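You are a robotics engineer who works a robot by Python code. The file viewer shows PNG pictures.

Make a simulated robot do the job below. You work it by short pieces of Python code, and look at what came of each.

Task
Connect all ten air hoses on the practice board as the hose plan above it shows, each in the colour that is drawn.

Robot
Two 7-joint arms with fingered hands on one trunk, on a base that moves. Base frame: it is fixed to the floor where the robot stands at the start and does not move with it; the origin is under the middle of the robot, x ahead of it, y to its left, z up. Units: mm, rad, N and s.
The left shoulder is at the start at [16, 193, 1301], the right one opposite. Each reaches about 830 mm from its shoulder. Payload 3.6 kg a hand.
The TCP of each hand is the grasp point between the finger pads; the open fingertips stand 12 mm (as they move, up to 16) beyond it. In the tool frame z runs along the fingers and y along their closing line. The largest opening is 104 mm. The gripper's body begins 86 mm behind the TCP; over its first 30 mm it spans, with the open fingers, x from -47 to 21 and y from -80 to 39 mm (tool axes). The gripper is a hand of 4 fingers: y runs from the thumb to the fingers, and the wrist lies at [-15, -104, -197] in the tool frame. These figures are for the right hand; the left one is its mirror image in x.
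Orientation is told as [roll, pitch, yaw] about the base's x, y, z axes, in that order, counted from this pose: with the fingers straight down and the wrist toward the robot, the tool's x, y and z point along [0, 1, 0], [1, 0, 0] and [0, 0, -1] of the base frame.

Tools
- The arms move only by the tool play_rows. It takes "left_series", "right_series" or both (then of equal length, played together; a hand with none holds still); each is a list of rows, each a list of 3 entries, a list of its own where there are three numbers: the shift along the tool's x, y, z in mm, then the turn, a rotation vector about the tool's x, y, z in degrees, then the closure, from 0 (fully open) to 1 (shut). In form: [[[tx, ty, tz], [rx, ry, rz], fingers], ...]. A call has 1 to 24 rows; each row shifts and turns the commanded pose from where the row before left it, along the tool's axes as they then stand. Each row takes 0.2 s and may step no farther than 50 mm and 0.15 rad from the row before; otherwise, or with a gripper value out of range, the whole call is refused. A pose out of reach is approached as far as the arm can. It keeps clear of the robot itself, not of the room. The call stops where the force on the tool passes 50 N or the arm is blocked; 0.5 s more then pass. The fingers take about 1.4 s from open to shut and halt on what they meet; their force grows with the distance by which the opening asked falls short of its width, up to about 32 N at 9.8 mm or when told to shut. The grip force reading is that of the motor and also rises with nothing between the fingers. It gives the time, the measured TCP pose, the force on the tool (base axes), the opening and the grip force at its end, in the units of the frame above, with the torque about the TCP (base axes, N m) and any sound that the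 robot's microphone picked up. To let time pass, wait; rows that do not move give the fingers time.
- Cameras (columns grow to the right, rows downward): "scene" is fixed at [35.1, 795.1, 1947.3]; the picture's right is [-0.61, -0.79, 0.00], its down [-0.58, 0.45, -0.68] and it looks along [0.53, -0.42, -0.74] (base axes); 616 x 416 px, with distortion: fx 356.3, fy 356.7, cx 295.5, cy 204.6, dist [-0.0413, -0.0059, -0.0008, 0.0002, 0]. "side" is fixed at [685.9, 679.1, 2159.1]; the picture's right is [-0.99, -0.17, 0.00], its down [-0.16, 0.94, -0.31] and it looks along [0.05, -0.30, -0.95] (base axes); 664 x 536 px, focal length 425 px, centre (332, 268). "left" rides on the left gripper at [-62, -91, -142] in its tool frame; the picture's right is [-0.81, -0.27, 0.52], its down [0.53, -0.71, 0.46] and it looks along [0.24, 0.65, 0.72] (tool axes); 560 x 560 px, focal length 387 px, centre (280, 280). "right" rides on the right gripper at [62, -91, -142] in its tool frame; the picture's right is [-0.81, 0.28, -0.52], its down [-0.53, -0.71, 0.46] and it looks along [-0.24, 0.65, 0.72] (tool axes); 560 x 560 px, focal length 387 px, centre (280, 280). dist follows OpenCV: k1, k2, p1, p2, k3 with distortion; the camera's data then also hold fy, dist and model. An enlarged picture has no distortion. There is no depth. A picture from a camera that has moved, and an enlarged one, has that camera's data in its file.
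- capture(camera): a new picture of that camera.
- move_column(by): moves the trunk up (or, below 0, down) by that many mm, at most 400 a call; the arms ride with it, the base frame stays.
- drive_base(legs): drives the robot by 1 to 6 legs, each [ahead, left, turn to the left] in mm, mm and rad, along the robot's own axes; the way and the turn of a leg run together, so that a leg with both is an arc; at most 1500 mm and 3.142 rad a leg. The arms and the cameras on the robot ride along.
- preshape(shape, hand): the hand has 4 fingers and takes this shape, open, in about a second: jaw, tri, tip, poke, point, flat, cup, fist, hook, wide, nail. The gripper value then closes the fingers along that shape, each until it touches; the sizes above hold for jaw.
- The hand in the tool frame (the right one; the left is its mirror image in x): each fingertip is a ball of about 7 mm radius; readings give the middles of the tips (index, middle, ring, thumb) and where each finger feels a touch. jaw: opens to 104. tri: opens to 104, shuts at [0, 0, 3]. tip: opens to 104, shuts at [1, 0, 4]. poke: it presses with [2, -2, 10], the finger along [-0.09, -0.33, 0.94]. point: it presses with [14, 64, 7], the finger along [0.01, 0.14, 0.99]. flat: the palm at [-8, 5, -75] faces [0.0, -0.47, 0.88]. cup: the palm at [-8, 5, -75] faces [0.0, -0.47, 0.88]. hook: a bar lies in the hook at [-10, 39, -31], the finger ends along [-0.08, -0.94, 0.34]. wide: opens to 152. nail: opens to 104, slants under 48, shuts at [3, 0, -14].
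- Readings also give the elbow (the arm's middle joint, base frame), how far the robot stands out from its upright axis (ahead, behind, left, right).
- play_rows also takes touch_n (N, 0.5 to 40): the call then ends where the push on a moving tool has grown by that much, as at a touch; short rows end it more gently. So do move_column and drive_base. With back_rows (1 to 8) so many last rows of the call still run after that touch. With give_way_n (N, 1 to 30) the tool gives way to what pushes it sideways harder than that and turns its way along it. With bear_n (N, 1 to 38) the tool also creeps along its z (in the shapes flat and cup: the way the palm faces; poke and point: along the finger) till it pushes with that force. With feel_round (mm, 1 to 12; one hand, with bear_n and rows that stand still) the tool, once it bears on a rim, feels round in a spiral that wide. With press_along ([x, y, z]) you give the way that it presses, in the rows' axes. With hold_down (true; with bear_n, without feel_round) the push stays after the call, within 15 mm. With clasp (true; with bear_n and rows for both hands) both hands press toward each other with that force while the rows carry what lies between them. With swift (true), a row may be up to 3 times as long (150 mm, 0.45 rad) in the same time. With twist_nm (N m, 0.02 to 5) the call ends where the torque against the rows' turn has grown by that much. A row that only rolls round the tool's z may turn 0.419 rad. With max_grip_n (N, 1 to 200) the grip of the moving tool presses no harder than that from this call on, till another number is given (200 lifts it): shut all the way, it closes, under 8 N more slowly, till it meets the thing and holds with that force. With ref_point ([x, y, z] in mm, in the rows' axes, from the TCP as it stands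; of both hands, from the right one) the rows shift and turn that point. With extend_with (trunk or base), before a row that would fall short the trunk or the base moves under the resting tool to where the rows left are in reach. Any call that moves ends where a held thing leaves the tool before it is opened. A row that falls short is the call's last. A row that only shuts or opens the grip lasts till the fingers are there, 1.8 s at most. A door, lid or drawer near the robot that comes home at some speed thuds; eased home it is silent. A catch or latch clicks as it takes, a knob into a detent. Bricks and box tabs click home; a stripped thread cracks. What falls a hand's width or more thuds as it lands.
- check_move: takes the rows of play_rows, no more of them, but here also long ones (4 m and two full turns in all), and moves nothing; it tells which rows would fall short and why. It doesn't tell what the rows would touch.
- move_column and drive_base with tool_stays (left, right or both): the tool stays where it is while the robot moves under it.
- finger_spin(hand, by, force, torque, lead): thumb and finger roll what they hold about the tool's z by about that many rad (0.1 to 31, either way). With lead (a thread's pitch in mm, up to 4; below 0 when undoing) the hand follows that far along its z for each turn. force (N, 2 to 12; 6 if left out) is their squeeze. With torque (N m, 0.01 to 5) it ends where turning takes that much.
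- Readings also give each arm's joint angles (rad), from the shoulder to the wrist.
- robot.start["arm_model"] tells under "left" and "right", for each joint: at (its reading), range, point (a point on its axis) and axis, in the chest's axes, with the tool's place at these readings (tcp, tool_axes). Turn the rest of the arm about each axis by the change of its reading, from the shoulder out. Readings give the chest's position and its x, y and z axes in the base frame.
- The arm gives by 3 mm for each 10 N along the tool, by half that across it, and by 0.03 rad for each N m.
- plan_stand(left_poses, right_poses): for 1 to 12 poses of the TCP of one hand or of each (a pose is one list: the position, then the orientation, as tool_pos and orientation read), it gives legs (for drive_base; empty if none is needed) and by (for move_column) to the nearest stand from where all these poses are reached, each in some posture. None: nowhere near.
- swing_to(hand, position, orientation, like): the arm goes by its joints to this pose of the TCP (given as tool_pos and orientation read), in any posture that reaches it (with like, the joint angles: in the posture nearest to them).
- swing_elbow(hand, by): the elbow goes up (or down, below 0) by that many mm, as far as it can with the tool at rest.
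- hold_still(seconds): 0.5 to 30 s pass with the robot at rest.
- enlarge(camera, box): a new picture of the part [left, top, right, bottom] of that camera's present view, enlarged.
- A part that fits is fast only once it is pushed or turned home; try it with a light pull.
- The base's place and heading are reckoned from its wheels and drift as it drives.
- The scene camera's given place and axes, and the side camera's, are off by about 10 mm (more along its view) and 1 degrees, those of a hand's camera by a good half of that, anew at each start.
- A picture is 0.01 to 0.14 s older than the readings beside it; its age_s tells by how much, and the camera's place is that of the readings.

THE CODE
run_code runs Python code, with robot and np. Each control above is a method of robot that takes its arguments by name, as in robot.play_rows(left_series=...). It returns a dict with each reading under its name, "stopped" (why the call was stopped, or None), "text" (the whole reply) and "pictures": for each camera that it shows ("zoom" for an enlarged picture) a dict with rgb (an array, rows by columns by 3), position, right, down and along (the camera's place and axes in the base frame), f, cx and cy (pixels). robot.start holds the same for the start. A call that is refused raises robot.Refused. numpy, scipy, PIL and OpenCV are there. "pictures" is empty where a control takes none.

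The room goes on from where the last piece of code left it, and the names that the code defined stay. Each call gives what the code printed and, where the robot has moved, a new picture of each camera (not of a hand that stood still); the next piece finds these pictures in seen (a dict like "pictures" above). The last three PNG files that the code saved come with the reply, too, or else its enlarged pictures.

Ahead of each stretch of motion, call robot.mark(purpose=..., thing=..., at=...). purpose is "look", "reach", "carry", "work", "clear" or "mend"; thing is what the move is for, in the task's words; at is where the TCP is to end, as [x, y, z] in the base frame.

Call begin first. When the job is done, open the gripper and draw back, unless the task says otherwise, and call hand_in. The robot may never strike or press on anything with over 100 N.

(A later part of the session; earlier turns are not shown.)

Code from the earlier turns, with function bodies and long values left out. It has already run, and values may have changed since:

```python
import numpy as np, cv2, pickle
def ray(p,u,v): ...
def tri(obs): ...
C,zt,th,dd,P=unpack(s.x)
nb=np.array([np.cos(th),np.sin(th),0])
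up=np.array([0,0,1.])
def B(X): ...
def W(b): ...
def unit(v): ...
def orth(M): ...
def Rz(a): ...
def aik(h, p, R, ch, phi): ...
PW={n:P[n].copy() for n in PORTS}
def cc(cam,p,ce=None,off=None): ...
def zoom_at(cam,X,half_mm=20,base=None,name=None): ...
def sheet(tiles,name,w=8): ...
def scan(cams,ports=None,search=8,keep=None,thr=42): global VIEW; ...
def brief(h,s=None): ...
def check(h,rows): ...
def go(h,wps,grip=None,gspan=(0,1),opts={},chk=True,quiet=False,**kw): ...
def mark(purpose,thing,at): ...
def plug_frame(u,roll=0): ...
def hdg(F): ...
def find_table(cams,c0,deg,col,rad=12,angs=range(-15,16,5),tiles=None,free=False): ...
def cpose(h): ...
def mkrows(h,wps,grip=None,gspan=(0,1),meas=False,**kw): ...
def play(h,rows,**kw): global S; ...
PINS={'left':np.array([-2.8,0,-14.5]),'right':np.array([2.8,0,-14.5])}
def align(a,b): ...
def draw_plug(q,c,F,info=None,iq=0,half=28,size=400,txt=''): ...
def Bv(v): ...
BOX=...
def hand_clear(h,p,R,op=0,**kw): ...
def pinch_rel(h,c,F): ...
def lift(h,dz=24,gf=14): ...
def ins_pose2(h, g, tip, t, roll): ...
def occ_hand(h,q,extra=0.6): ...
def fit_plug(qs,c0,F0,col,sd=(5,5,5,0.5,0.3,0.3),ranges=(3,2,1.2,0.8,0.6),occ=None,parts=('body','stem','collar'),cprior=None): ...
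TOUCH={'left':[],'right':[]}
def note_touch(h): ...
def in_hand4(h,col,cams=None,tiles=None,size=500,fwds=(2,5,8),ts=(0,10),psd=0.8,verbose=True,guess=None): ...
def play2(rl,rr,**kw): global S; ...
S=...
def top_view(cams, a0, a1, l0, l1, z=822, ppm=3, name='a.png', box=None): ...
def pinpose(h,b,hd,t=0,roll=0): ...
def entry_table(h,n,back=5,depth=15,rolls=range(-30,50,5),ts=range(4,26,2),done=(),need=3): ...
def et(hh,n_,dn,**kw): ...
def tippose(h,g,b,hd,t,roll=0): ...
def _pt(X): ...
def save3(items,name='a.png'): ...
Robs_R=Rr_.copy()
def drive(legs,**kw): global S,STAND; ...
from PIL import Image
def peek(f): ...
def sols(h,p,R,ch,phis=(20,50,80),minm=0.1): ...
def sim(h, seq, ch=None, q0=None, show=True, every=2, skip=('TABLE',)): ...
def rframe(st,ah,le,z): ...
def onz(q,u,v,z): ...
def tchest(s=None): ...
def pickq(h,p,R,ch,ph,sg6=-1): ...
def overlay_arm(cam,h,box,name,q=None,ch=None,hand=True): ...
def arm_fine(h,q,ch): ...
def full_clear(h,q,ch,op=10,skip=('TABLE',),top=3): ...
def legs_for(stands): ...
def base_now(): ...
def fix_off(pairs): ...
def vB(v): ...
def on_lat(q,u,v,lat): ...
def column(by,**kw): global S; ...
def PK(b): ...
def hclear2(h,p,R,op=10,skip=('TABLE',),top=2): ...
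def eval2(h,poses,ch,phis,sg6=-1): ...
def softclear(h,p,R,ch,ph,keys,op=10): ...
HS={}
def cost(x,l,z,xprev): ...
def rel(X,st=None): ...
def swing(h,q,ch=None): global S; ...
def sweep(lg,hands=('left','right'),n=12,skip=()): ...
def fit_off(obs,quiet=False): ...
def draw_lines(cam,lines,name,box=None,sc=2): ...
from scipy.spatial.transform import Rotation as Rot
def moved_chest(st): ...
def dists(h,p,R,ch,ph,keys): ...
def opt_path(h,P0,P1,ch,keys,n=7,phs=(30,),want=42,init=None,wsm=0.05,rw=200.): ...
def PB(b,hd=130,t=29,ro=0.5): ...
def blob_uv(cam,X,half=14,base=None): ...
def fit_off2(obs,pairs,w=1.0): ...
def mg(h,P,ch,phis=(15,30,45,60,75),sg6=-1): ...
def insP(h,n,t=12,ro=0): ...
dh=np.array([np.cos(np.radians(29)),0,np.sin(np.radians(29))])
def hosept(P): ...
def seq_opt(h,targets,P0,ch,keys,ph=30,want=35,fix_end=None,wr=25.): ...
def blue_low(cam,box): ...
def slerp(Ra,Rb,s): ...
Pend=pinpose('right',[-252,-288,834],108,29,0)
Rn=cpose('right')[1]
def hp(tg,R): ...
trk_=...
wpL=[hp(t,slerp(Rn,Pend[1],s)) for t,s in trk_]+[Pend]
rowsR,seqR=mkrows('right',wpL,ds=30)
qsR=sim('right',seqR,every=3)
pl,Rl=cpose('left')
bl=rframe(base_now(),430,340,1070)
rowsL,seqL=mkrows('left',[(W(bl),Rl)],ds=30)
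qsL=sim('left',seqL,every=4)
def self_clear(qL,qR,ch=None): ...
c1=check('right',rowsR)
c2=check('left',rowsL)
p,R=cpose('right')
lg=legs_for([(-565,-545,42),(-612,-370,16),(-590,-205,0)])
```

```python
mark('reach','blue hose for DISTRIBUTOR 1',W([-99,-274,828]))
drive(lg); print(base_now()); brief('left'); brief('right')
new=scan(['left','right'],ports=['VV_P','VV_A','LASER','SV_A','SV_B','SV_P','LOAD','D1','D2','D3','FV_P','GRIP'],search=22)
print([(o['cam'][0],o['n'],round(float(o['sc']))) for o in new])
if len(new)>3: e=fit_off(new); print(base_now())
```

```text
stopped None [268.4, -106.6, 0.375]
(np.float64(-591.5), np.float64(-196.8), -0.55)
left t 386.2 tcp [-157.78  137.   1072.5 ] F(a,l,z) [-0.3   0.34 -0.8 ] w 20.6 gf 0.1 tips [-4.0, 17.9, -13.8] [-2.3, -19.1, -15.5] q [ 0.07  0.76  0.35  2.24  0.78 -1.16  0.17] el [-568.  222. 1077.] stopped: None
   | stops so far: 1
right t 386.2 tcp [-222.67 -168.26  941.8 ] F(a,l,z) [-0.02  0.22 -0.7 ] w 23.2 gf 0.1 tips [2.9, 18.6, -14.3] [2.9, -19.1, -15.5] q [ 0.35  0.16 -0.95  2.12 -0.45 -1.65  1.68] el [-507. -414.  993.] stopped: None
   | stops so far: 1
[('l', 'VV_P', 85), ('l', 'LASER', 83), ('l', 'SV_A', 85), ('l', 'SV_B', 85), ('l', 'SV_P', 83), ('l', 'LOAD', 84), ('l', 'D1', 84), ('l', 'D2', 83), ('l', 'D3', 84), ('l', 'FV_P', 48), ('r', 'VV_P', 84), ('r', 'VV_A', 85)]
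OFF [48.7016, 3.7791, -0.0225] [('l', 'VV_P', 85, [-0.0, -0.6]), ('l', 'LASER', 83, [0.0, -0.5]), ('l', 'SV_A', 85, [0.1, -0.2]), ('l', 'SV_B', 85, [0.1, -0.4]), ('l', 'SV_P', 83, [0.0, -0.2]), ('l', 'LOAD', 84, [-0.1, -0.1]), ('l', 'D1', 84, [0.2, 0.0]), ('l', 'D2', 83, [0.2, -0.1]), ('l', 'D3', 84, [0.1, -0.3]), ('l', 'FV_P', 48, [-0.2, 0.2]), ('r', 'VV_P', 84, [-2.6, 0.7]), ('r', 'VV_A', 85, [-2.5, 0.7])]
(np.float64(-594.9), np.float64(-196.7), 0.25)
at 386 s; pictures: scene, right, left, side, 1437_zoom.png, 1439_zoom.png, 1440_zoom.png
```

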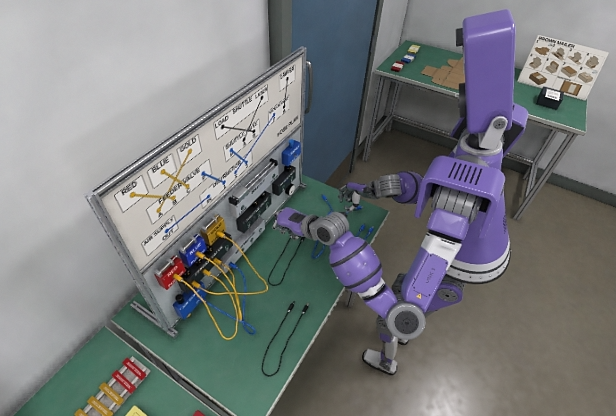

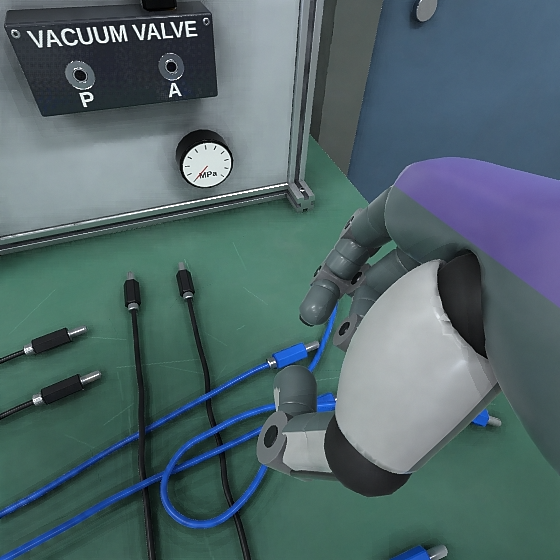

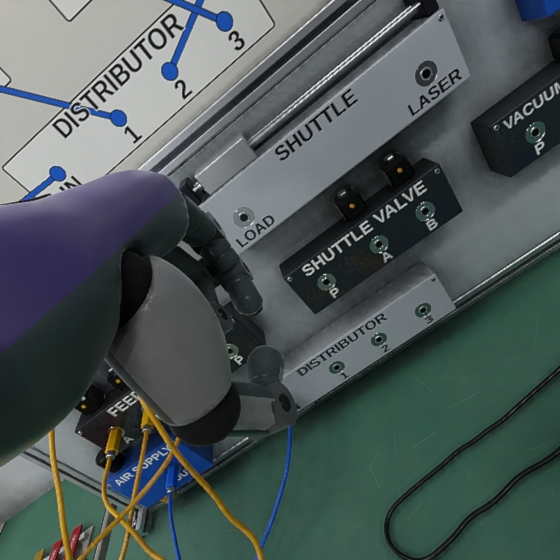

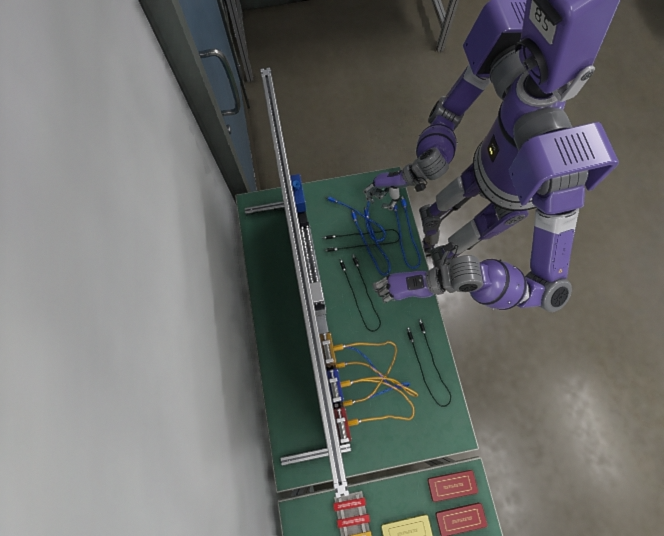

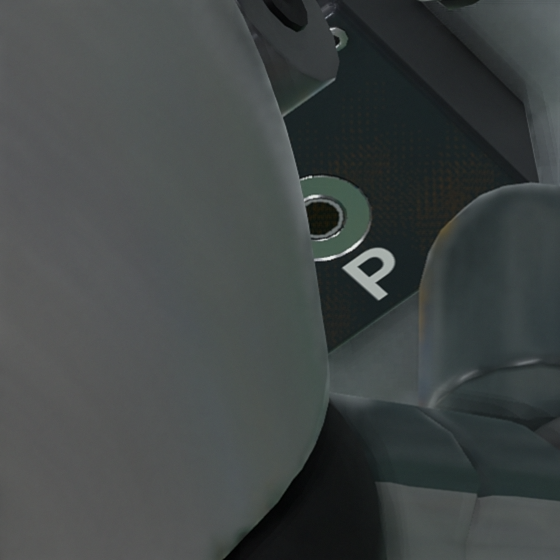

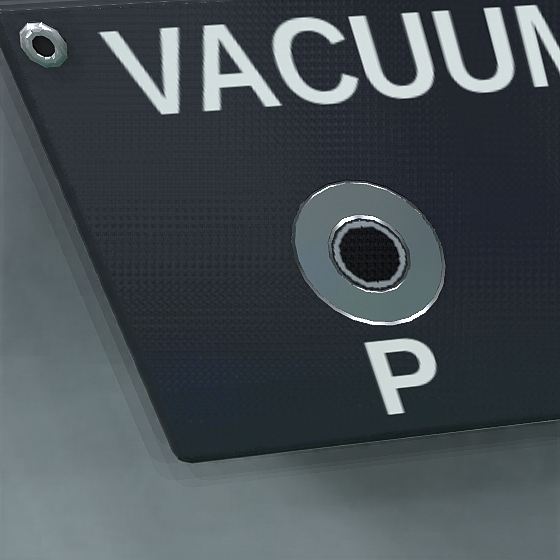

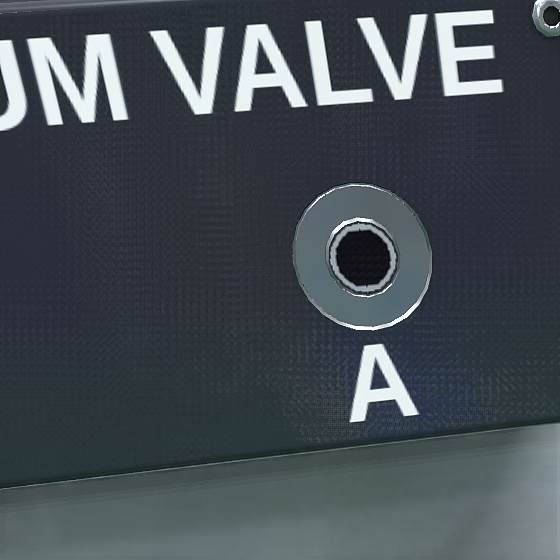

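```python
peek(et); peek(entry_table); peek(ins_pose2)
print({k:B(v).round(1).tolist() for k,v in PW.items()})
print(et('left','D1',[]))
```

```text
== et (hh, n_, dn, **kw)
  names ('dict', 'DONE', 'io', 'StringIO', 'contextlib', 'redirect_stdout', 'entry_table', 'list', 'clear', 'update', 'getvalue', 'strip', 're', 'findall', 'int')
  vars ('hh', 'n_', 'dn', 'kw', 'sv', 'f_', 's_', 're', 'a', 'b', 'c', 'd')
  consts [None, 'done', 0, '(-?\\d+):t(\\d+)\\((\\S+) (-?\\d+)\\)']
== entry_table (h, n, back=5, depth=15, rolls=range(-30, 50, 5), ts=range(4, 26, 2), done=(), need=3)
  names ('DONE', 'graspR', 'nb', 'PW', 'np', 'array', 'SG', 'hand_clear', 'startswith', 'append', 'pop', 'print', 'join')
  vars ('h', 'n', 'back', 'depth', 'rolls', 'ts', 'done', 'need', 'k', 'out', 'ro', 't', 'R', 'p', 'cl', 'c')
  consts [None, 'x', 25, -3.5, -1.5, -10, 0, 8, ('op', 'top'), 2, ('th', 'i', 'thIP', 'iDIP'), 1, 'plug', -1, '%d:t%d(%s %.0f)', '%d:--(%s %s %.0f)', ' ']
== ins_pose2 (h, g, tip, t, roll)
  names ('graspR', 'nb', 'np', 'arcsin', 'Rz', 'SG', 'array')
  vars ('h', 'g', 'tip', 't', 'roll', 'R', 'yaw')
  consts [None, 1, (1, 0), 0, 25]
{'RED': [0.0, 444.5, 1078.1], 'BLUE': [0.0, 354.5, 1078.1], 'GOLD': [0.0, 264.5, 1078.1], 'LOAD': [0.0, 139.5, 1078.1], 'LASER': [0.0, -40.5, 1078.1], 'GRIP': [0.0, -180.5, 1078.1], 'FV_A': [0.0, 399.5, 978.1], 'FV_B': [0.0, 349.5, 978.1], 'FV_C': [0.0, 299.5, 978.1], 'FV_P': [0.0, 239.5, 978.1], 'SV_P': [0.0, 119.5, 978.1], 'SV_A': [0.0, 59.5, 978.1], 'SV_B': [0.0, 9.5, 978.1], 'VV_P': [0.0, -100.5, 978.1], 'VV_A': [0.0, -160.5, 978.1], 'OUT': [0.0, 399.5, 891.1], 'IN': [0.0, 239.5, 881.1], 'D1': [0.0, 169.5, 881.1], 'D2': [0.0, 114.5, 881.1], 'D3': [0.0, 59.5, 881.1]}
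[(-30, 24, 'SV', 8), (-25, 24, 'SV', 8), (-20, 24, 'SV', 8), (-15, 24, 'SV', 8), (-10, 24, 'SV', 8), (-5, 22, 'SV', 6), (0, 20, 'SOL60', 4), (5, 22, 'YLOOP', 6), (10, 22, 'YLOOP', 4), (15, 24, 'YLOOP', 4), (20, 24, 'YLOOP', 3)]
at 386 s; pictures: none, as the robot has not moved
```

```python
YL={k:BOX.pop(k) for k in ('YLOOP','YLOOP2') if k in BOX}
order=['D1','FV_P','D2','D3','SV_P','SV_A','SV_B','VV_P','VV_A','LOAD','LASER','GRIP']
for i,n in enumerate(order):
    e1=et('left',n,order[:i],depth=7.5,rolls=range(-40,45,5)); e2={r[0]:r[1] for r in et('left',n,order[:i],depth=13.5,rolls=range(-40,45,5))}
    print(n,' '.join('%d:%d/%s'%(r[0],r[1],e2.get(r[0],'-')) for r in e1))
```

```text
D1 -40:10/12 -35:20/22 -30:20/22 -25:20/22 -20:20/22 -15:20/22 -10:20/22 -5:18/20 0:18/20 5:18/20 10:18/22 15:20/22 20:20/22 25:20/22 30:20/22 35:20/22 40:18/-
FV_P -40:18/20 -35:18/20 -30:20/22 -25:20/22 -20:20/22 -15:20/22 -10:20/22 -5:20/22 0:20/22 5:20/22
D2 -40:10/12 -35:18/20 -30:18/20 -25:10/12 -20:20/22 -15:20/22 -10:20/22 -5:18/20 0:18/20 5:18/20
D3 -40:10/12 -35:20/22 -30:20/22 -25:20/22 -20:20/22 -15:20/22 -10:20/22 -5:18/20 0:10/12 5:18/20
SV_P -40:10/12 -35:18/20 -30:20/22 -25:20/22 -20:20/22 -15:20/22 -10:20/22 -5:20/22 0:20/22 5:20/22 10:16/16 15:10/12 20:10/12 25:10/12 30:10/12 35:10/12 40:10/12
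SV_A -40:18/20 -35:10/12 -30:10/12 -25:10/12 -20:16/16 -15:20/22 -10:20/22 -5:20/22 0:20/22 5:20/22
SV_B -40:18/20 -35:18/20 -30:20/22 -25:20/22 -20:20/22 -15:20/22 -10:18/20 -5:10/12 0:10/12
VV_P -40:10/12 -35:10/12 -30:10/12 -25:10/12 -20:10/12 -15:20/22 -10:20/22 -5:20/22 0:20/22 5:20/22 10:20/22 15:12/12 20:10/12 25:10/12 30:10/12 35:10/12 40:10/12
VV_A -40:4/4 -35:4/4 -30:4/4 -25:4/4 -20:10/12 -15:10/12 -10:10/12 -5:10/12 0:10/12 5:10/12
LOAD -40:20/22 -35:20/22 -30:10/12 -25:10/12 -20:10/12 -15:10/12 -10:10/12 -5:10/12 0:10/12 5:10/12 10:10/12 15:10/12 20:10/12 25:10/12 30:10/12 35:10/12 40:10/12
LASER -40:18/20 -35:10/12 -30:10/12 -25:10/12 -20:10/12 -15:10/12 -10:10/12 -5:10/12 0:10/12 5:10/12 10:10/12 15:10/12 20:10/12 25:10/12 30:10/12 35:10/12 40:10/12
GRIP -40:4/4 -35:4/4 -30:4/4 -25:4/4 -20:4/4 -15:4/4 -10:10/12 -5:10/12 0:10/12 5:10/12 10:10/12 15:10/12 20:10/12 25:10/12 30:10/12 35:10/12 40:10/12
at 386 s; pictures: none, as the robot has not moved
```

```python
tiles=[]
o=find_table(['side','scene'],W([-253,-299,zt+2]),-125,'B',rad=10,angs=range(-10,11,5),tiles=tiles,free=True)
o_1=find_table(['side'],W([-99,-274,zt]),-33,'B',rad=8,angs=range(-6,7,3),tiles=tiles)
sheet(tiles,'a.png',w=3)
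save3([('scene',o[0],30),('right',o[0],30)],'b.png')
ch=tchest()
for tcp in ((-124,-470,950),(-140,-460,930)):
    p=W(tcp); R=Robs_R; cam=p+R@np.array([62,-91,-142.]); print('cam',B(cam).round(),'look',vB(R@np.array([-0.24,0.65,0.72])).round(2),'z',vB(R[:,2]).round(2),'y',vB(R[:,1]).round(2))
    sols('right',p,R,ch,phis=(20,40))
```

```text
plug [-252.22 -311.73  823.82] hdg -137.7 pitch 4.6 roll 0 score 0.00 inl 17/246
plug [ -99.64 -272.13  825.47] hdg -33.5 pitch -0.0 roll 0 score 0.91 inl 103/123
cam [-120. -648.  927.] look [-0.02  1.   -0.06] z [0.52 0.76 0.39] y [-0.32  0.6  -0.73]
     20 [ 0.63  0.47  0.27  0.72  1.65 -1.83  1.85] 0.18 (334.1, 'HANDLE', 'fore')
     20 [ 0.63  0.47  0.27  0.72 -1.49  1.83 -1.29] 0.18 (334.1, 'HANDLE', 'fore')
     40 [ 0.62  0.58 -0.05  0.72  1.97 -1.71  1.82] 0.3 (336.1, 'HANDLE', 'fore')
     40 [ 0.62  0.58 -0.05  0.72 -1.17  1.71 -1.32] 0.3 (336.1, 'HANDLE', 'fore')
cam [-136. -638.  907.] look [-0.02  1.   -0.06] z [0.52 0.76 0.39] y [-0.32  0.6  -0.73]
     20 [ 0.57  0.44  0.29  0.75  1.64 -1.82  1.82] 0.19 (348.9, 'HANDLE', 'fore')
     20 [ 0.57  0.44  0.29  0.75 -1.5   1.82 -1.32] 0.19 (348.9, 'HANDLE', 'fore')
     40 [ 0.55  0.56 -0.02  0.75  1.95 -1.69  1.79] 0.32 (350.8, 'HANDLE', 'fore')
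     40 [ 0.55  0.56 -0.02  0.75 -1.19  1.69 -1.35] 0.32 (350.8, 'HANDLE', 'fore')
at 386 s; pictures: a.png, b.png
```

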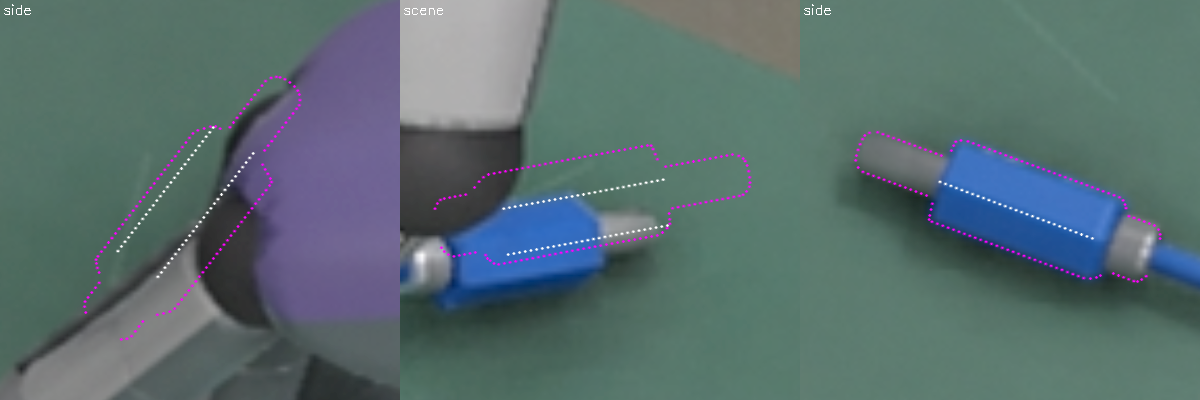

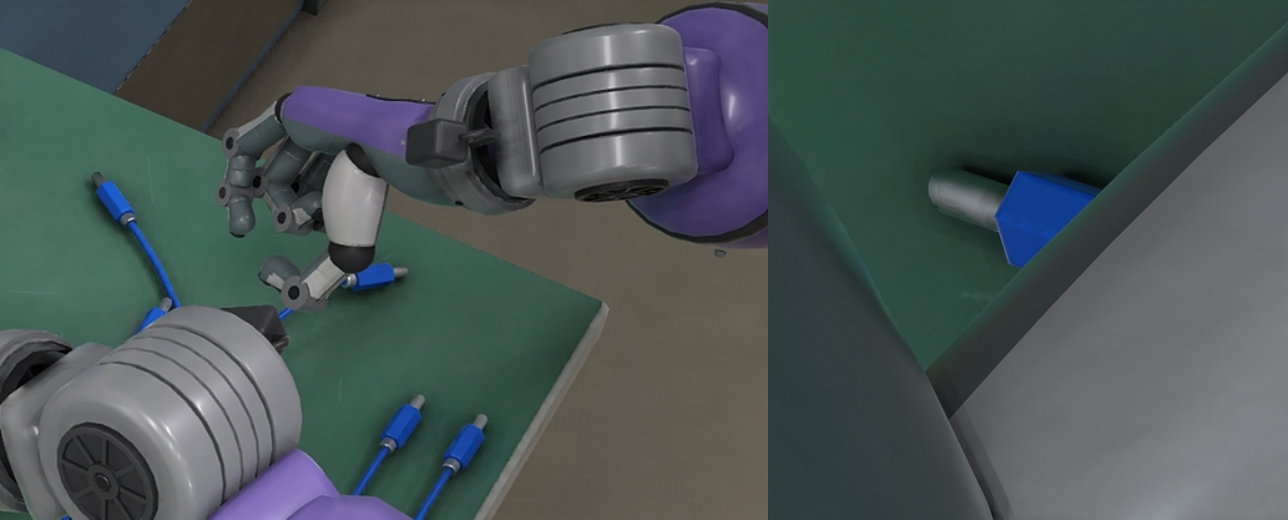

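```python
def cam_pose(h,C_,T_,px,spin=0):
    sg=1 if h=='right' else -1
    rt=np.array([-0.81*1,0.28*sg,-0.52*sg]); dn=np.array([-0.53*sg,-0.71,0.46]); al=np.array([-0.24*sg,0.65,0.72])
    M=orth(np.array([rt,dn,al]).T)
    d=unit(T_-C_); r_=unit(np.cross(d,up)); dn_=np.cross(d,r_); Rw=np.array([r_,dn_,d]).T@Rz(np.radians(spin))
    v=unit(np.array([(px[0]-280)/387,(px[1]-280)/387,1])); Rc=Rw@align(v,np.array([0,0,1.]))
    R=Rc@M.T; return C_-R@np.array([62*sg,-91,-142.]),R
for spin in (-40,-20,0,20,40):
    Pobs=cam_pose('right',W([-190,-630,955]),W([-10,50,960]),(190,255),spin)
    print(spin,'tcp',B(Pobs[0]).round(),'z',vB(Pobs[1][:,2]).round(2),'y',vB(Pobs[1][:,1]).round(2)); sols('right',*Pobs,ch,phis=(35,))
print(S['right_joint angles'])
```

```text
-40 tcp [ -88. -482.  948.] z [ 0.26  0.75 -0.6 ] y [0.05 0.62 0.79]
-20 tcp [ -94. -480.  928.] z [ 0.06  0.81 -0.59] y [0.32 0.54 0.78]
0 tcp [-107. -477.  911.] z [-0.13  0.85 -0.5 ] y [0.56 0.48 0.67]
20 tcp [-124. -472.  900.] z [-0.28  0.89 -0.35] y [0.76 0.43 0.49]
40 tcp [-144. -467.  895.] z [-0.37  0.92 -0.16] y [0.88 0.4  0.25]
[0.354, 0.164, -0.949, 2.124, -0.454, -1.653, 1.684]
at 386 s; pictures: none, as the robot has not moved
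```

```python
qn=np.array(S['right_joint angles']); rr=[]
for ca in (-260,-220,-180):
  for cl in (-620,-580):
    for cz in (980,1030):
      for spin in (-90,-60,-30,0,30):
        for px in ((120,255),(200,255),(200,120)):
          P=cam_pose('right',W([ca,cl,cz]),W([-10,50,960]),px,spin)
          for q,m in aik('right',*P,ch,np.radians(40)):
            m=min(m,q[3]-0.35)
            if m>0.2 and q[5]<0: rr.append((round(float(np.abs(q-qn)@[1,1,.5,1,.5,1,.5]),2),round(float(m),2),ca,cl,cz,spin,px,B(P[0]).round().tolist(),q.round(2).tolist()))
rr.sort()
for ca in (-260,-220,-180):
    for r in [r for r in rr if r[2]==ca][:4]: print(r)
```

```text
(4.27, 0.35, -260, -580, 1030, 30, (200, 120), [-228.0, -446.0, 914.0], [0.43, 0.59, 0.04, 1.09, 1.77, -1.65, -0.56])
(4.56, 0.49, -260, -580, 1030, 30, (200, 255), [-191.0, -432.0, 955.0], [0.42, 0.57, 0.04, 1.08, 2.05, -1.51, -0.63])
(4.59, 0.65, -260, -580, 1030, 30, (120, 255), [-169.0, -453.0, 941.0], [0.36, 0.58, 0.1, 1.14, 1.98, -1.36, -0.6])
(4.6, 0.5, -260, -580, 1030, 0, (200, 120), [-178.0, -466.0, 918.0], [0.47, 0.63, 0.03, 1.16, 1.74, -1.5, -0.96])
(4.74, 0.32, -220, -580, 1030, 30, (200, 120), [-196.0, -445.0, 914.0], [0.65, 0.58, -0.11, 0.83, 1.77, -1.69, -0.66])
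(4.93, 0.43, -220, -580, 1030, 30, (200, 255), [-159.0, -428.0, 955.0], [0.63, 0.57, -0.11, 0.83, 2.06, -1.58, -0.72])
(4.96, 0.56, -220, -580, 1030, 30, (120, 255), [-137.0, -448.0, 941.0], [0.57, 0.59, -0.05, 0.91, 2.0, -1.41, -0.68])
(4.99, 0.47, -220, -580, 1030, 0, (200, 120), [-145.0, -462.0, 918.0], [0.68, 0.62, -0.13, 0.91, 1.75, -1.54, -1.05])
(5.48, 0.58, -180, -580, 1030, -90, (200, 255), [-92.0, -425.0, 1049.0], [0.6, 0.68, -0.07, 1.34, 2.04, -1.43, -2.36])
(5.55, 0.75, -180, -580, 1030, -60, (200, 120), [-45.0, -467.0, 995.0], [0.71, 0.66, -0.14, 1.14, 1.85, -1.25, -1.85])
(5.56, 0.48, -180, -580, 1030, -30, (200, 120), [-69.0, -466.0, 947.0], [0.85, 0.62, -0.24, 0.83, 1.79, -1.42, -1.52])
(5.58, 0.74, -180, -580, 1030, -90, (200, 120), [-47.0, -461.0, 1048.0], [0.54, 0.68, -0.02, 1.4, 1.94, -1.12, -2.26])
at 386 s; pictures: none, as the robot has not moved
```

```python
Pobs=cam_pose('right',W([-215,-590,1010]),W([-10,50,960]),(135,250),15); qo=pickq('right',*Pobs,ch,40); print(B(Pobs[0]).round(),qo.round(2))
p,R=cpose('right')
wr_=[(p+Bv([10,-120,10]),slerp(R,Pobs[1],0.3)),Pobs]
rowsR,seqR=mkrows('right',wr_); qsR=sim('right',seqR,every=3,skip=())
Ph=pinpose('left',[-250,-296,875],-125,24,-1.5)
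pl,Rl=cpose('left')
rowsL,seqL=mkrows('left',[(W([-215,-100,990]),slerp(Rl,Ph[1],0.5)),Ph],grip=0.77,ds=40); qsL=sim('left',seqL,every=3,skip=())
n=max(len(qsL),len(qsR)); print(len(qsL),len(qsR),[self_clear(qsL[min(i,len(qsL)-1)],qsR[min(i,len(qsR)-1)]) for i in range(0,n,2)])
```

```text
[-121. -456.  937.] [ 0.74  0.58 -0.15  0.63  2.07 -1.52 -1.06]
   2 [-219. -255.  949.] [ 0.24  0.67 -0.74  2.31 -0.11 -1.13  1.67] e 0.0 [(132.1, 'TABLE', 'thIP')] el [-542. -566. 1043.]
   5 [-188. -334.  947.] [ 0.29  1.08 -0.72  2.05  0.21 -0.27  1.6 ] e 0.1 [(122.6, 'TABLE', 'thIP')] el [-539. -653. 1138.]
   8 [-150. -402.  941.] [ 0.9   1.14 -1.38  1.47  0.21  0.58  1.69] e 0.0 [(125.7, 'TABLE', 'thIP')] el [-470. -658. 1182.]
   11 [-121. -456.  937.] [ 1.04  0.8  -1.44  0.63  0.06  1.35  1.77] e 0.0 [(155.4, 'TABLE', 'th')] el [-396. -591. 1144.]
   2 [-184.   52. 1042.] [ 0.13  0.7   0.12  2.35  0.69 -1.24  0.28] e 0.0 [(139.1, 'SHUT', 'iPIP')] el [-565.  201. 1059.]
   5 [-206.  -57. 1005.] [ 0.22  0.55 -0.18  2.37  0.55 -1.33  0.34] e 0.0 [(158.2, 'SHUT', 'iPIP')] el [-542.  158. 1031.]
   8 [-226. -158.  952.] [ 0.27  0.38 -0.44  2.23  0.46 -1.29  0.32] e 0.0 [(136.2, 'TABLE', 'thIP')] el [-530.  103. 1007.]
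   11 [-244. -255.  889.] [ 0.31  0.21 -0.61  1.94  0.47 -1.16  0.25] e 0.0 [(74.3, 'TABLE', 'th')] el [-518.   49.  995.]
   13 [-252. -299.  861.] [ 0.34  0.13 -0.68  1.77  0.51 -1.09  0.19] e 0.0 [(46.1, 'TABLE', 'th')] el [-509.   22.  993.]
14 12 [(208, 'cam', 'cam'), (245, 'upper', 'upper'), (245, 'upper', 'upper'), (245, 'upper', 'upper'), (227, 'iPIP', 'i'), (212, 'iPIP', 'i'), (168, 'iPIP', 'th')]
at 386 s; pictures: none, as the robot has not moved
```

```python
c1=check('right',rowsR); c2=check('left',rowsL); print(c1[0],c2[0])
mark('reach','blue hose for DISTRIBUTOR 1',pinpose('left',[-250,-296,828],-125,20,-1.5)[0])
play2(rowsL,rowsR); brief('left'); brief('right')
tiles=[]
o=find_table(['left'],W([-253,-299,zt+2]),-125,'B',rad=10,angs=range(-10,11,5),tiles=tiles,free=True)
sheet(tiles,'a.png',w=3)
save3([('left',W([-253,-299,zt+2]),35),('right',W([-253,-299,zt+2]),35),('scene',W([-253,-299,zt+2]),35)],'b.png')
```

```text
True False
left t 389.5 tcp [-252.33 -296.31  863.2 ] F(a,l,z) [-0.11 -0.28  0.  ] w 22.4 gf 0.1 tips [-2.9, 18.9, -14.3] [-2.3, -19.1, -15.5] q [ 0.39  0.2  -0.76  1.79  0.53 -1.05  0.29] el [-497.   41. 1000.] stopped: None
   | left joints allow a turn about the tool's z of: [3.142, -0.524] | right joints allow a turn about the tool's z of: [1.047, 0.0] | stops so far: 1
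right t 389.5 tcp [-120.55 -455.78  938.6 ] F(a,l,z) [-0.17 -0.15  0.  ] w 23.2 gf 0.1 tips [2.9, 18.6, -14.3] [2.9, -19.1, -15.5] q [ 1.02  0.81 -1.39  0.65  0.02  1.33  1.79] el [-398. -595. 1144.] stopped: None
   | left joints allow a turn about the tool's z of: [3.142, -0.524] | right joints allow a turn about the tool's z of: [1.047, 0.0] | stops so far: 1
plug [-253.52 -298.21  828.72] hdg -123.8 pitch 1.3 roll -6 score 0.30 inl 25/127
Traceback (most recent call last):
  File "code302", line 8, in <module>
    save3([('left',W([-253,-299,zt+2]),35),('right',W([-253,-299,zt+2]),35),('scene',W([-253,-299,zt+2]),35)],'b.png')
    ~~~~~^^^^^^^^^^^^^^^^^^^^^^^^^^^^^^^^^^^^^^^^^^^^^^^^^^^^^^^^^^^^^^^^^^^^^^^^^^^^^^^^^^^^^^^^^^^^^^^^^^^^^^^^^^^^^
  File "code163", line 4, in save3
    z_=zoom_at(cam,X,half); im=z_['rgb']
                               ~~^^^^^^^
TypeError: 'NoneType' object is not subscriptable
at 389 s; pictures: scene, right, left, side, a.png
```

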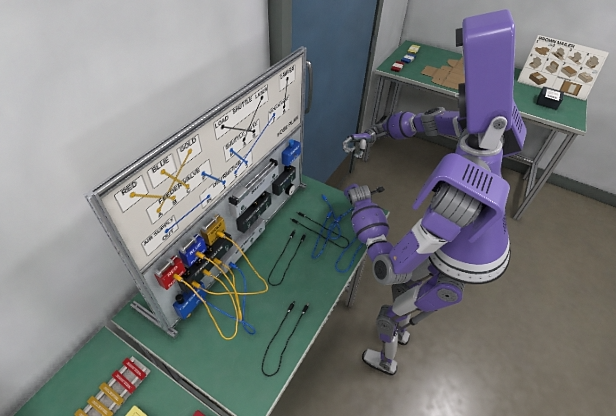

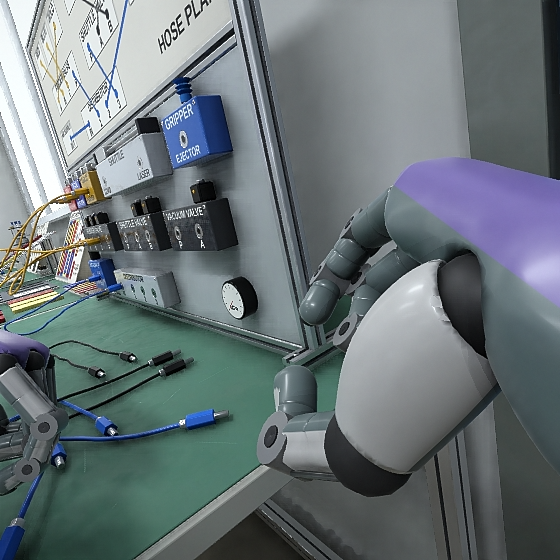

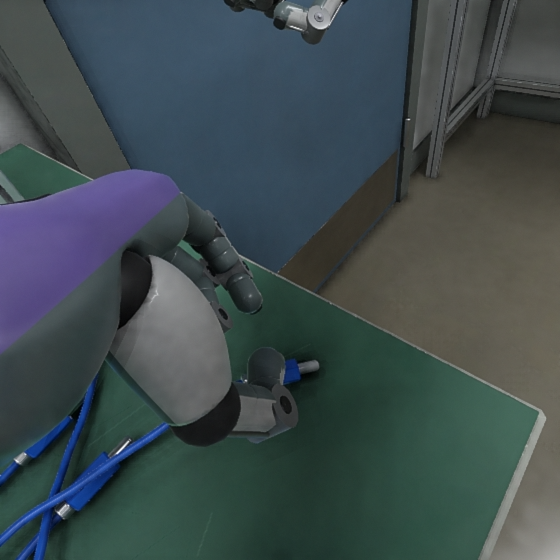

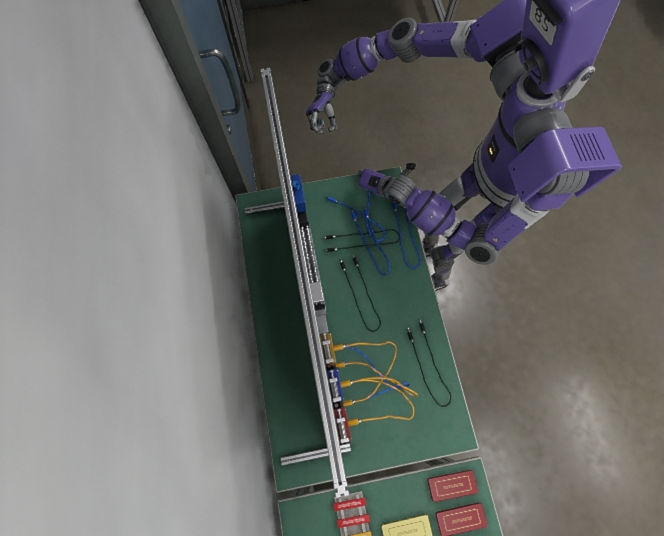

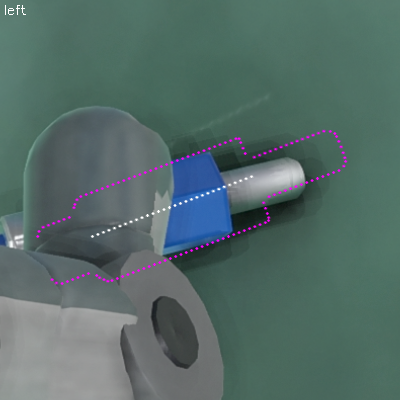

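```python
zl=robot.enlarge(camera='left',box=[225,325,325,425])['pictures']['zoom']; zr=robot.enlarge(camera='right',box=[0,465,95,560])['pictures']['zoom']
im=Image.new('RGB',(1120,560)); im.paste(Image.fromarray(zl['rgb']),(0,0)); im.paste(Image.fromarray(zr['rgb']),(560,0)); im.save('a.png')
ql,qr=cc('left',zl),cc('right',zr)
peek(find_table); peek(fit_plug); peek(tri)
```

```text
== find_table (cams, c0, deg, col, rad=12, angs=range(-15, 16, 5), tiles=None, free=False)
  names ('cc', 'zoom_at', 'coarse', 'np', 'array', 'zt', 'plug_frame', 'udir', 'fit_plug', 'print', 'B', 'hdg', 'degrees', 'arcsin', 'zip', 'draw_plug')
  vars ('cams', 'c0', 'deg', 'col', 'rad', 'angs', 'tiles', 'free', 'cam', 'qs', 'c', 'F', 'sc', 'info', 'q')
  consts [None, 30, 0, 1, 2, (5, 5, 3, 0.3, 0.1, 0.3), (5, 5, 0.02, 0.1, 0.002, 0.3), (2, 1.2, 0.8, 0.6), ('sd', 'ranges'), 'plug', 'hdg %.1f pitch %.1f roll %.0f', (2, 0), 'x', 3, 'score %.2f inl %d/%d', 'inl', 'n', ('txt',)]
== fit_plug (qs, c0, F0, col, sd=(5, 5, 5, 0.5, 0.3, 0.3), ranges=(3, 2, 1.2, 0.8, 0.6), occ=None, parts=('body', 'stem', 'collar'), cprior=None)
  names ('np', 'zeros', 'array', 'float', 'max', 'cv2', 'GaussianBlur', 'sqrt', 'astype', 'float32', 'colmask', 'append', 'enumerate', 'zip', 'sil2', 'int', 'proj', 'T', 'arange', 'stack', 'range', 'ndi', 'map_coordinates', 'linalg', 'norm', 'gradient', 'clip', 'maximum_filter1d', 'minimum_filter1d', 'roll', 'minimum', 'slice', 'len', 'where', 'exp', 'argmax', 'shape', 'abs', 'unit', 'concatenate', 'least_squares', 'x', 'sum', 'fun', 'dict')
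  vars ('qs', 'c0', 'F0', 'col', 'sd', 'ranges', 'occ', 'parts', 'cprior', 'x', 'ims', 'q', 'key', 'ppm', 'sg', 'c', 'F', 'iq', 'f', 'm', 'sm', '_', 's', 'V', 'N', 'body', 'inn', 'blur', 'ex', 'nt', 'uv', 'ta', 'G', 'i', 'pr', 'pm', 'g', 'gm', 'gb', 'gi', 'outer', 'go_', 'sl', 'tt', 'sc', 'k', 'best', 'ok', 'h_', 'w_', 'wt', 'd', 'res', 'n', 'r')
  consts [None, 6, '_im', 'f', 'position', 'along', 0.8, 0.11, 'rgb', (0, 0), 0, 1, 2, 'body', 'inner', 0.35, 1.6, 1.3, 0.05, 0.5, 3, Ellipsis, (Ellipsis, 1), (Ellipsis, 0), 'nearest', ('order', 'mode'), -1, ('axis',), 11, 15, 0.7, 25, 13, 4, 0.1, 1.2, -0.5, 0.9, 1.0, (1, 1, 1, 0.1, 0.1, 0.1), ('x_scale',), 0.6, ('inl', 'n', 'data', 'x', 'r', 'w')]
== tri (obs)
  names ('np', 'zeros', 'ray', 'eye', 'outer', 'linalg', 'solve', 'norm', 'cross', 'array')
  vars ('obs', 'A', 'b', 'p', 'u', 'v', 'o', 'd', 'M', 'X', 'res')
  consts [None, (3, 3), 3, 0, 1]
at 389 s; pictures: a.png
```

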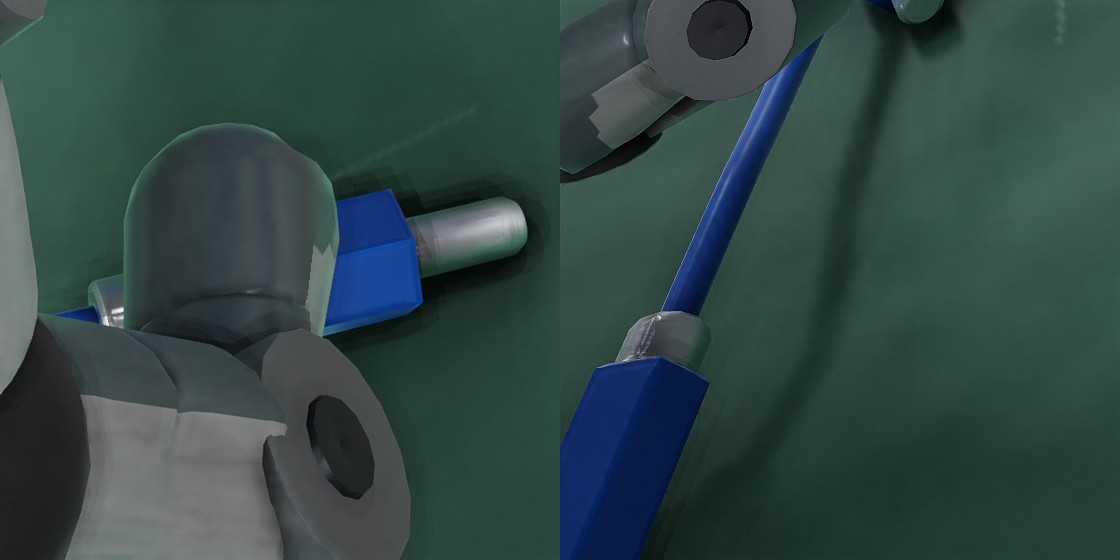

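```python
Xc=tri([(ql,98,322),(qr,122,322)]); print(B(Xc[0]).round(1),Xc[1])
o_,d_=ray(ql,524,222)
for z in (822.5,824,826): Xt=o_+d_*(z-o_[2])/d_[2]; print(z,B(Xt).round(1),round(np.linalg.norm(Xt-Xc[0]),1))
Xt=o_+d_*(823-o_[2])/d_[2]; u=unit(Xt-Xc[0]); c0=Xt-u*25; F0=plug_frame(u)
qs2=[cc('left',zoom_at('left',c0,30)),qr]
occ=[occ_hand('left',qs2[0]),None]
try:
    c,F,info=fit_plug(qs2,c0,F0,'B',sd=(3,3,3,0.3,0.15,0.15),ranges=(2,1.2,0.8,0.6),occ=occ)
    print(B(c).round(1),hdg(F),np.degrees(np.arcsin(F[2,0])),info['inl'],info['n'])
    sheet([draw_plug(q,c,F,info,i,size=500) for i,q in enumerate(qs2)],'a.png',w=2)
except Exception as e: print('fit failed',repr(e))
```

```text
[-240.4 -278.8  835.9] [0.55 0.55]
822.5 [-263.1 -315.2  822.5] 44.9
824 [-263.6 -314.6  824. ] 44.3
826 [-264.4 -313.8  826. ] 43.6
[-250.6 -293.7  830.9] -122.04188967859649 -15.062387220646157 81 277
at 389 s; pictures: a.png
```

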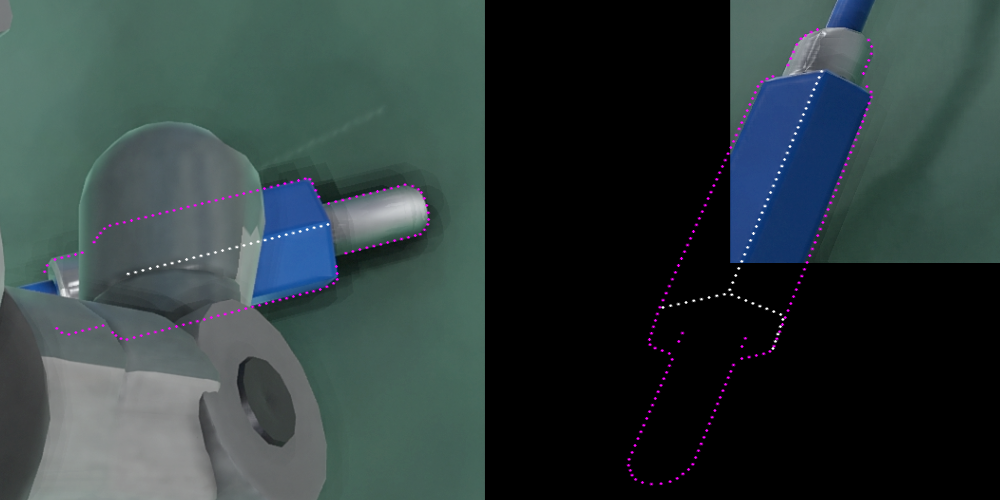

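```python
cP,FP=c,F
pin=cP-FP[:,0]*5.5+up*2.6
Pk=pinpose('left',B(pin),-122,5,-1.5)
go('left',[(Pk[0]+up*14,Pk[1]),Pk],ds=16,meas=True)
print('pinch rel',pinch_rel('left',cP,FP))
q_=cc('left',zoom_at('left',cP,30)); 
c2,F2,info=fit_plug([q_],cP,FP,'B',sd=(2,2,0.7,0.1,0.05,0.05),ranges=(2,1.2,0.8,0.6),occ=[occ_hand('left',q_)])
print(B(c2).round(1),hdg(F2),info['inl'],info['n'],pinch_rel('left',c2,F2))
sheet([draw_plug(q_,c2,F2,info,0,size=600)],'a.png',w=1)
```

```text
left t 391.0 tcp [-245.46 -288.57  818.7 ] F(a,l,z) [ 0.01 -0.54 -0.4 ] w 22.4 gf 0.1 tips [-2.9, 18.9, -14.3] [-2.3, -19.1, -15.5] q [ 0.39  0.16 -0.92  1.73  0.07 -1.06  0.43] el [-499.   26.  994.] stopped: None
   | left joints allow a turn about the tool's z of: [2.793, -0.349] | stops so far: 1
   rows 5 err [ 1.3 -0.  -1.5] [-0.14 -0.19 -0.41]
pinch rel [-6.03  1.07  1.08]
[-251.4 -293.7  829.5] -122.91215377633884 89 128 [-6.81  1.56  2.46]
at 391 s; pictures: scene, left, side, a.png
```

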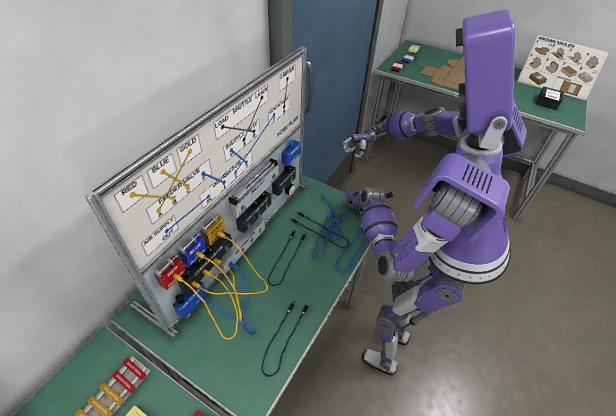

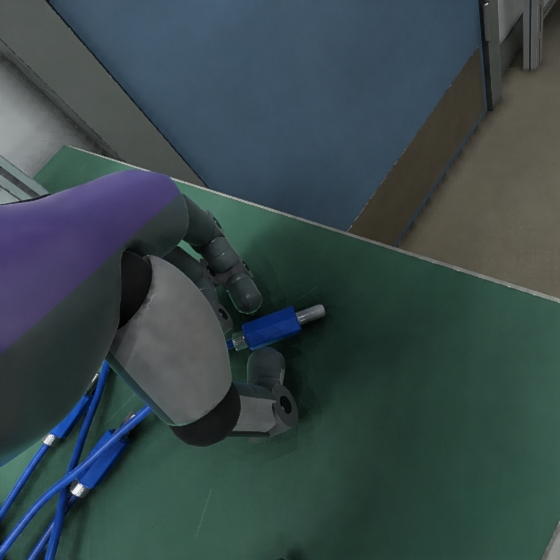

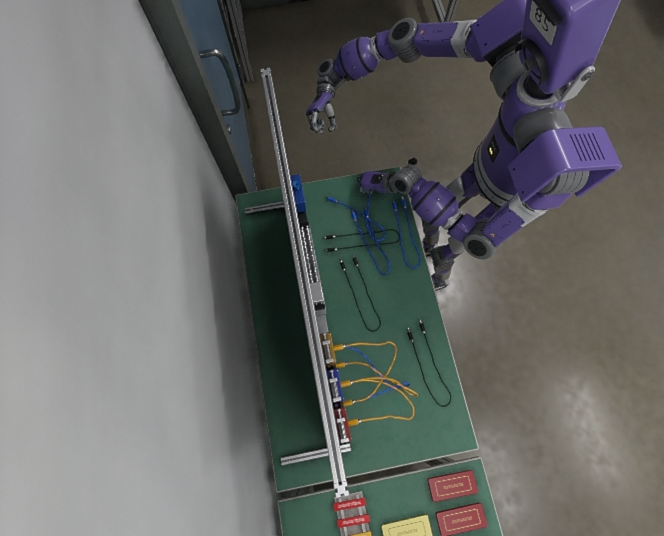

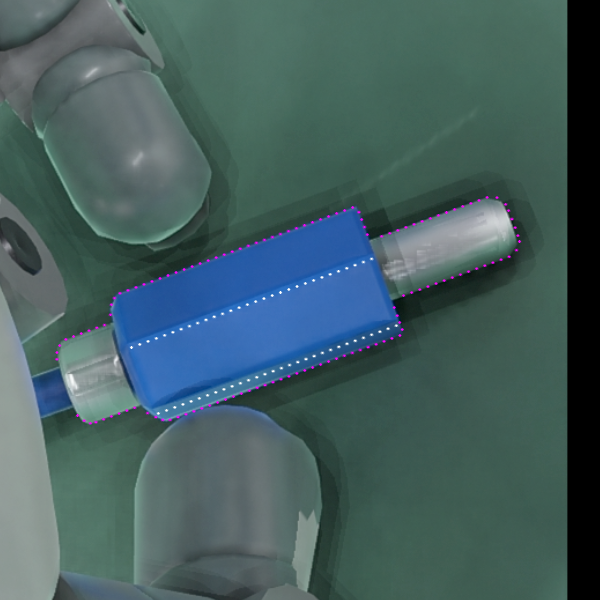

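```python
play('left',[[[0,0,0],[0,0,0],1.0]]*2,max_grip_n=5); brief('left')
TOUCH['left']=[]; note_touch('left')
mark('carry','blue hose to DISTRIBUTOR 1',PW['D1']-nb*25)
lift('left',24,gf=14); note_touch('left'); print(S.get('left_touch'))
tiles=[]; g=in_hand4('left','B',cams=['left'],tiles=tiles,fwds=(4,7),ts=(15,22)); sheet(tiles,'a.png',w=2); print(g)
```

```text
left t 392.7 tcp [-245.61 -288.4   818.6 ] F(a,l,z) [-0.5   0.09  0.8 ] w 7.6 gf 5.1 tips [-3.9, 10.2, -13.7] [-3.1, -12.8, -14.4] q [ 0.39  0.16 -0.91  1.73  0.07 -1.06  0.43] el [-499.   25.  996.] stopped: None
   | left_mean force: [-0.14, 0.0, 0.25] | left_touch: [[-3.0, 5.0, -11.9], -, -, [-1.9, -7.1, -13.3]] | right_mean force: [-0.14, 0.04, -0.1] | left joints allow a turn about the tool's z of: [2.793, -0.349] | stops so far: 1
left t 393.8 tcp [-246.43 -290.23  843.  ] F(a,l,z) [-0.8   0.42  0.2 ] w 5.0 gf 14.5 tips [-4.2, 8.9, -12.5] [-2.5, -12.0, -14.9] q [ 0.4   0.16 -0.91  1.79  0.09 -1.14  0.43] el [-494.   25. 1000.] stopped: None
   | left_touch: [[-1.3, 3.9, -10.2], -, -, [-3.9, -6.5, -11.7]] | left joints allow a turn about the tool's z of: [3.491, -0.349] | stops so far: 1
[[-1.3, 3.9, -10.2], None, None, [-3.9, -6.5, -11.7]]
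in hand ['left'] seat [ -3.3   -1.17 -11.78] c [-7.98 -2.72 -9.63] tip [-32.15  -3.98  -3.39] tilt 14.5 yaw -2.9 | tip world [-266.94 -314.79  849.12] hdg -125.0 pitch -9.5 score 157 inl 124/179
    runners-up [(157, 0.0), (157, 0.0), (157, -0.0), (138, 0.0), (135, 0.1)]
(array([-7.98, -2.72, -9.63]), array([[-0.97, -0.04, -0.25],
       [-0.05,  1.  ,  0.05],
       [ 0.25,  0.06, -0.97]]))
at 394 s; pictures: scene, left, side, a.png
```

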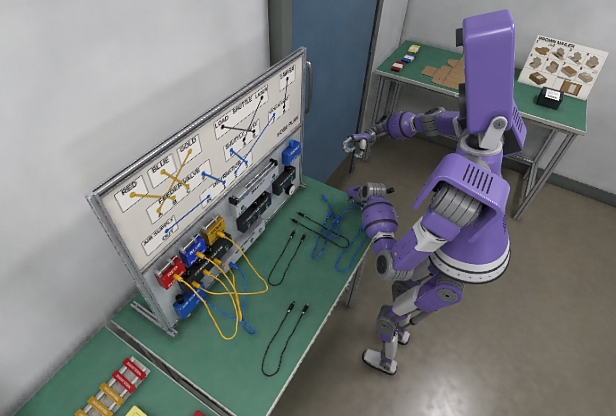

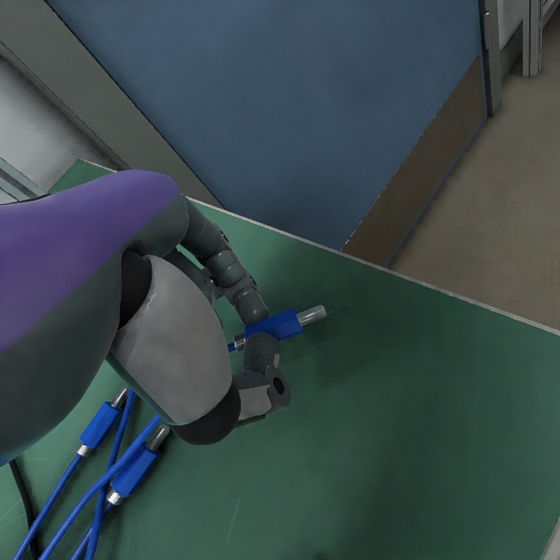

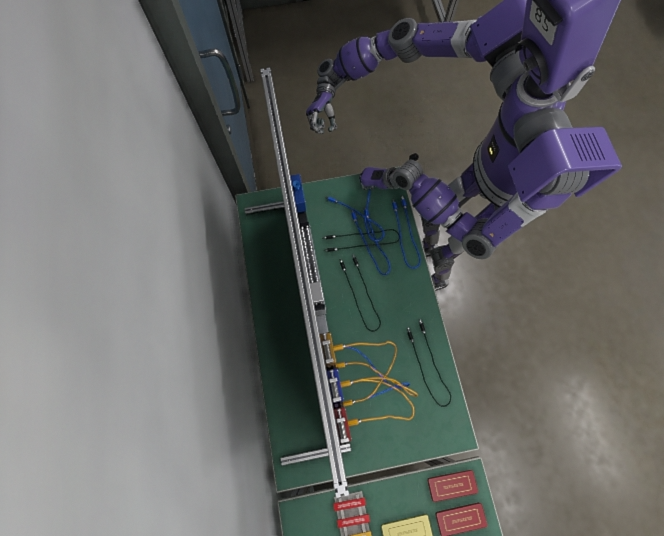

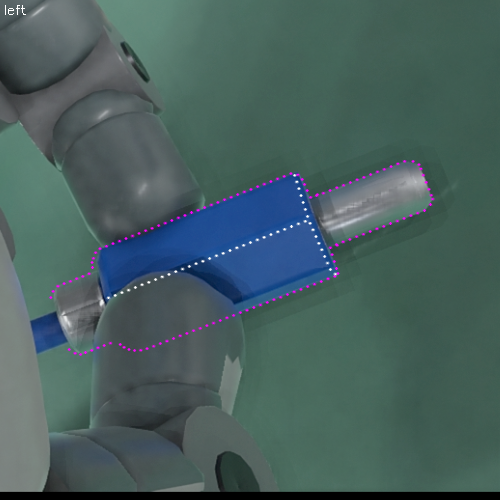

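```python
def carry_check(h,wps,ds=40,every=3,skip=('TABLE',)):
    rows,seq=mkrows(h,wps,ds=ds); qs=sim(h,seq,every=every,skip=skip); return rows,seq,qs
Ppre=ins_pose2('left',g,PW['D1']-nb*15+up*2.5,19,-3)
wps=[tippose('left',g,[-265,-270,915],-110,10,-2),tippose('left',g,[-215,-90,935],-65,14,-3),tippose('left',g,[-130,100,915],-20,18,-3),tippose('left',g,[-55,165,888],-2,19,-3),Ppre]
rows,seq,qs=carry_check('left',wps); print(len(rows))
print(hand_clear('left',*Ppre), hand_clear('left',Ppre[0]+nb*22.5,Ppre[1]))
```

```text
2 [-248. -229.  907.] [ 0.3   0.24 -0.75  2.11  0.05 -1.35  0.6 ] e 0.0 [(200.5, 'VV', 'iPIP')] el [-523.   53.  995.]
   5 [-235. -141.  916.] [ 0.16  0.3  -0.57  2.24 -0.09 -1.4   0.81] e 0.0 [(180.8, 'VV', 'iPIP')] el [-563.   76.  995.]
   8 [-220.  -53.  923.] [ 0.08  0.3  -0.37  2.29 -0.19 -1.46  1.  ] e 0.0 [(172.2, 'SV', 'iPIP')] el [-585.   82.  997.]
   11 [-188.   33.  912.] [ 0.1   0.26 -0.19  2.16 -0.28 -1.47  1.17] e 0.0 [(152.6, 'SV', 'iPIP')] el [-576.   72.  994.]
   14 [-150.  117.  900.] [ 0.24  0.2  -0.04  1.93 -0.39 -1.49  1.35] e 0.0 [(131.6, 'plugIN', 'iPIP')] el [-535.   59.  994.]
   17 [-58. 172. 872.] [ 0.62  0.13  0.01  1.3  -0.57 -1.41  1.64] e 0.1 [(34.4, 'plugIN', 'iPIP')] el [-423.   41. 1030.]
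   18 [-44. 173. 870.] [ 0.68  0.12  0.01  1.2  -0.58 -1.4   1.68] e 0.0 [(22.6, 'SV', 'cam')] el [-407.   38. 1040.]
19
[(22.6, 'SV', 'cam'), (25.8, 'SOL60', 'cam'), (26.2, 'plugIN', 'iPIP')] [(3.3, 'SOL60', 'cam'), (7.3, 'SV', 'cam'), (9.1, 'SHUT', 'cam')]
at 394 s; pictures: none, as the robot has not moved
```

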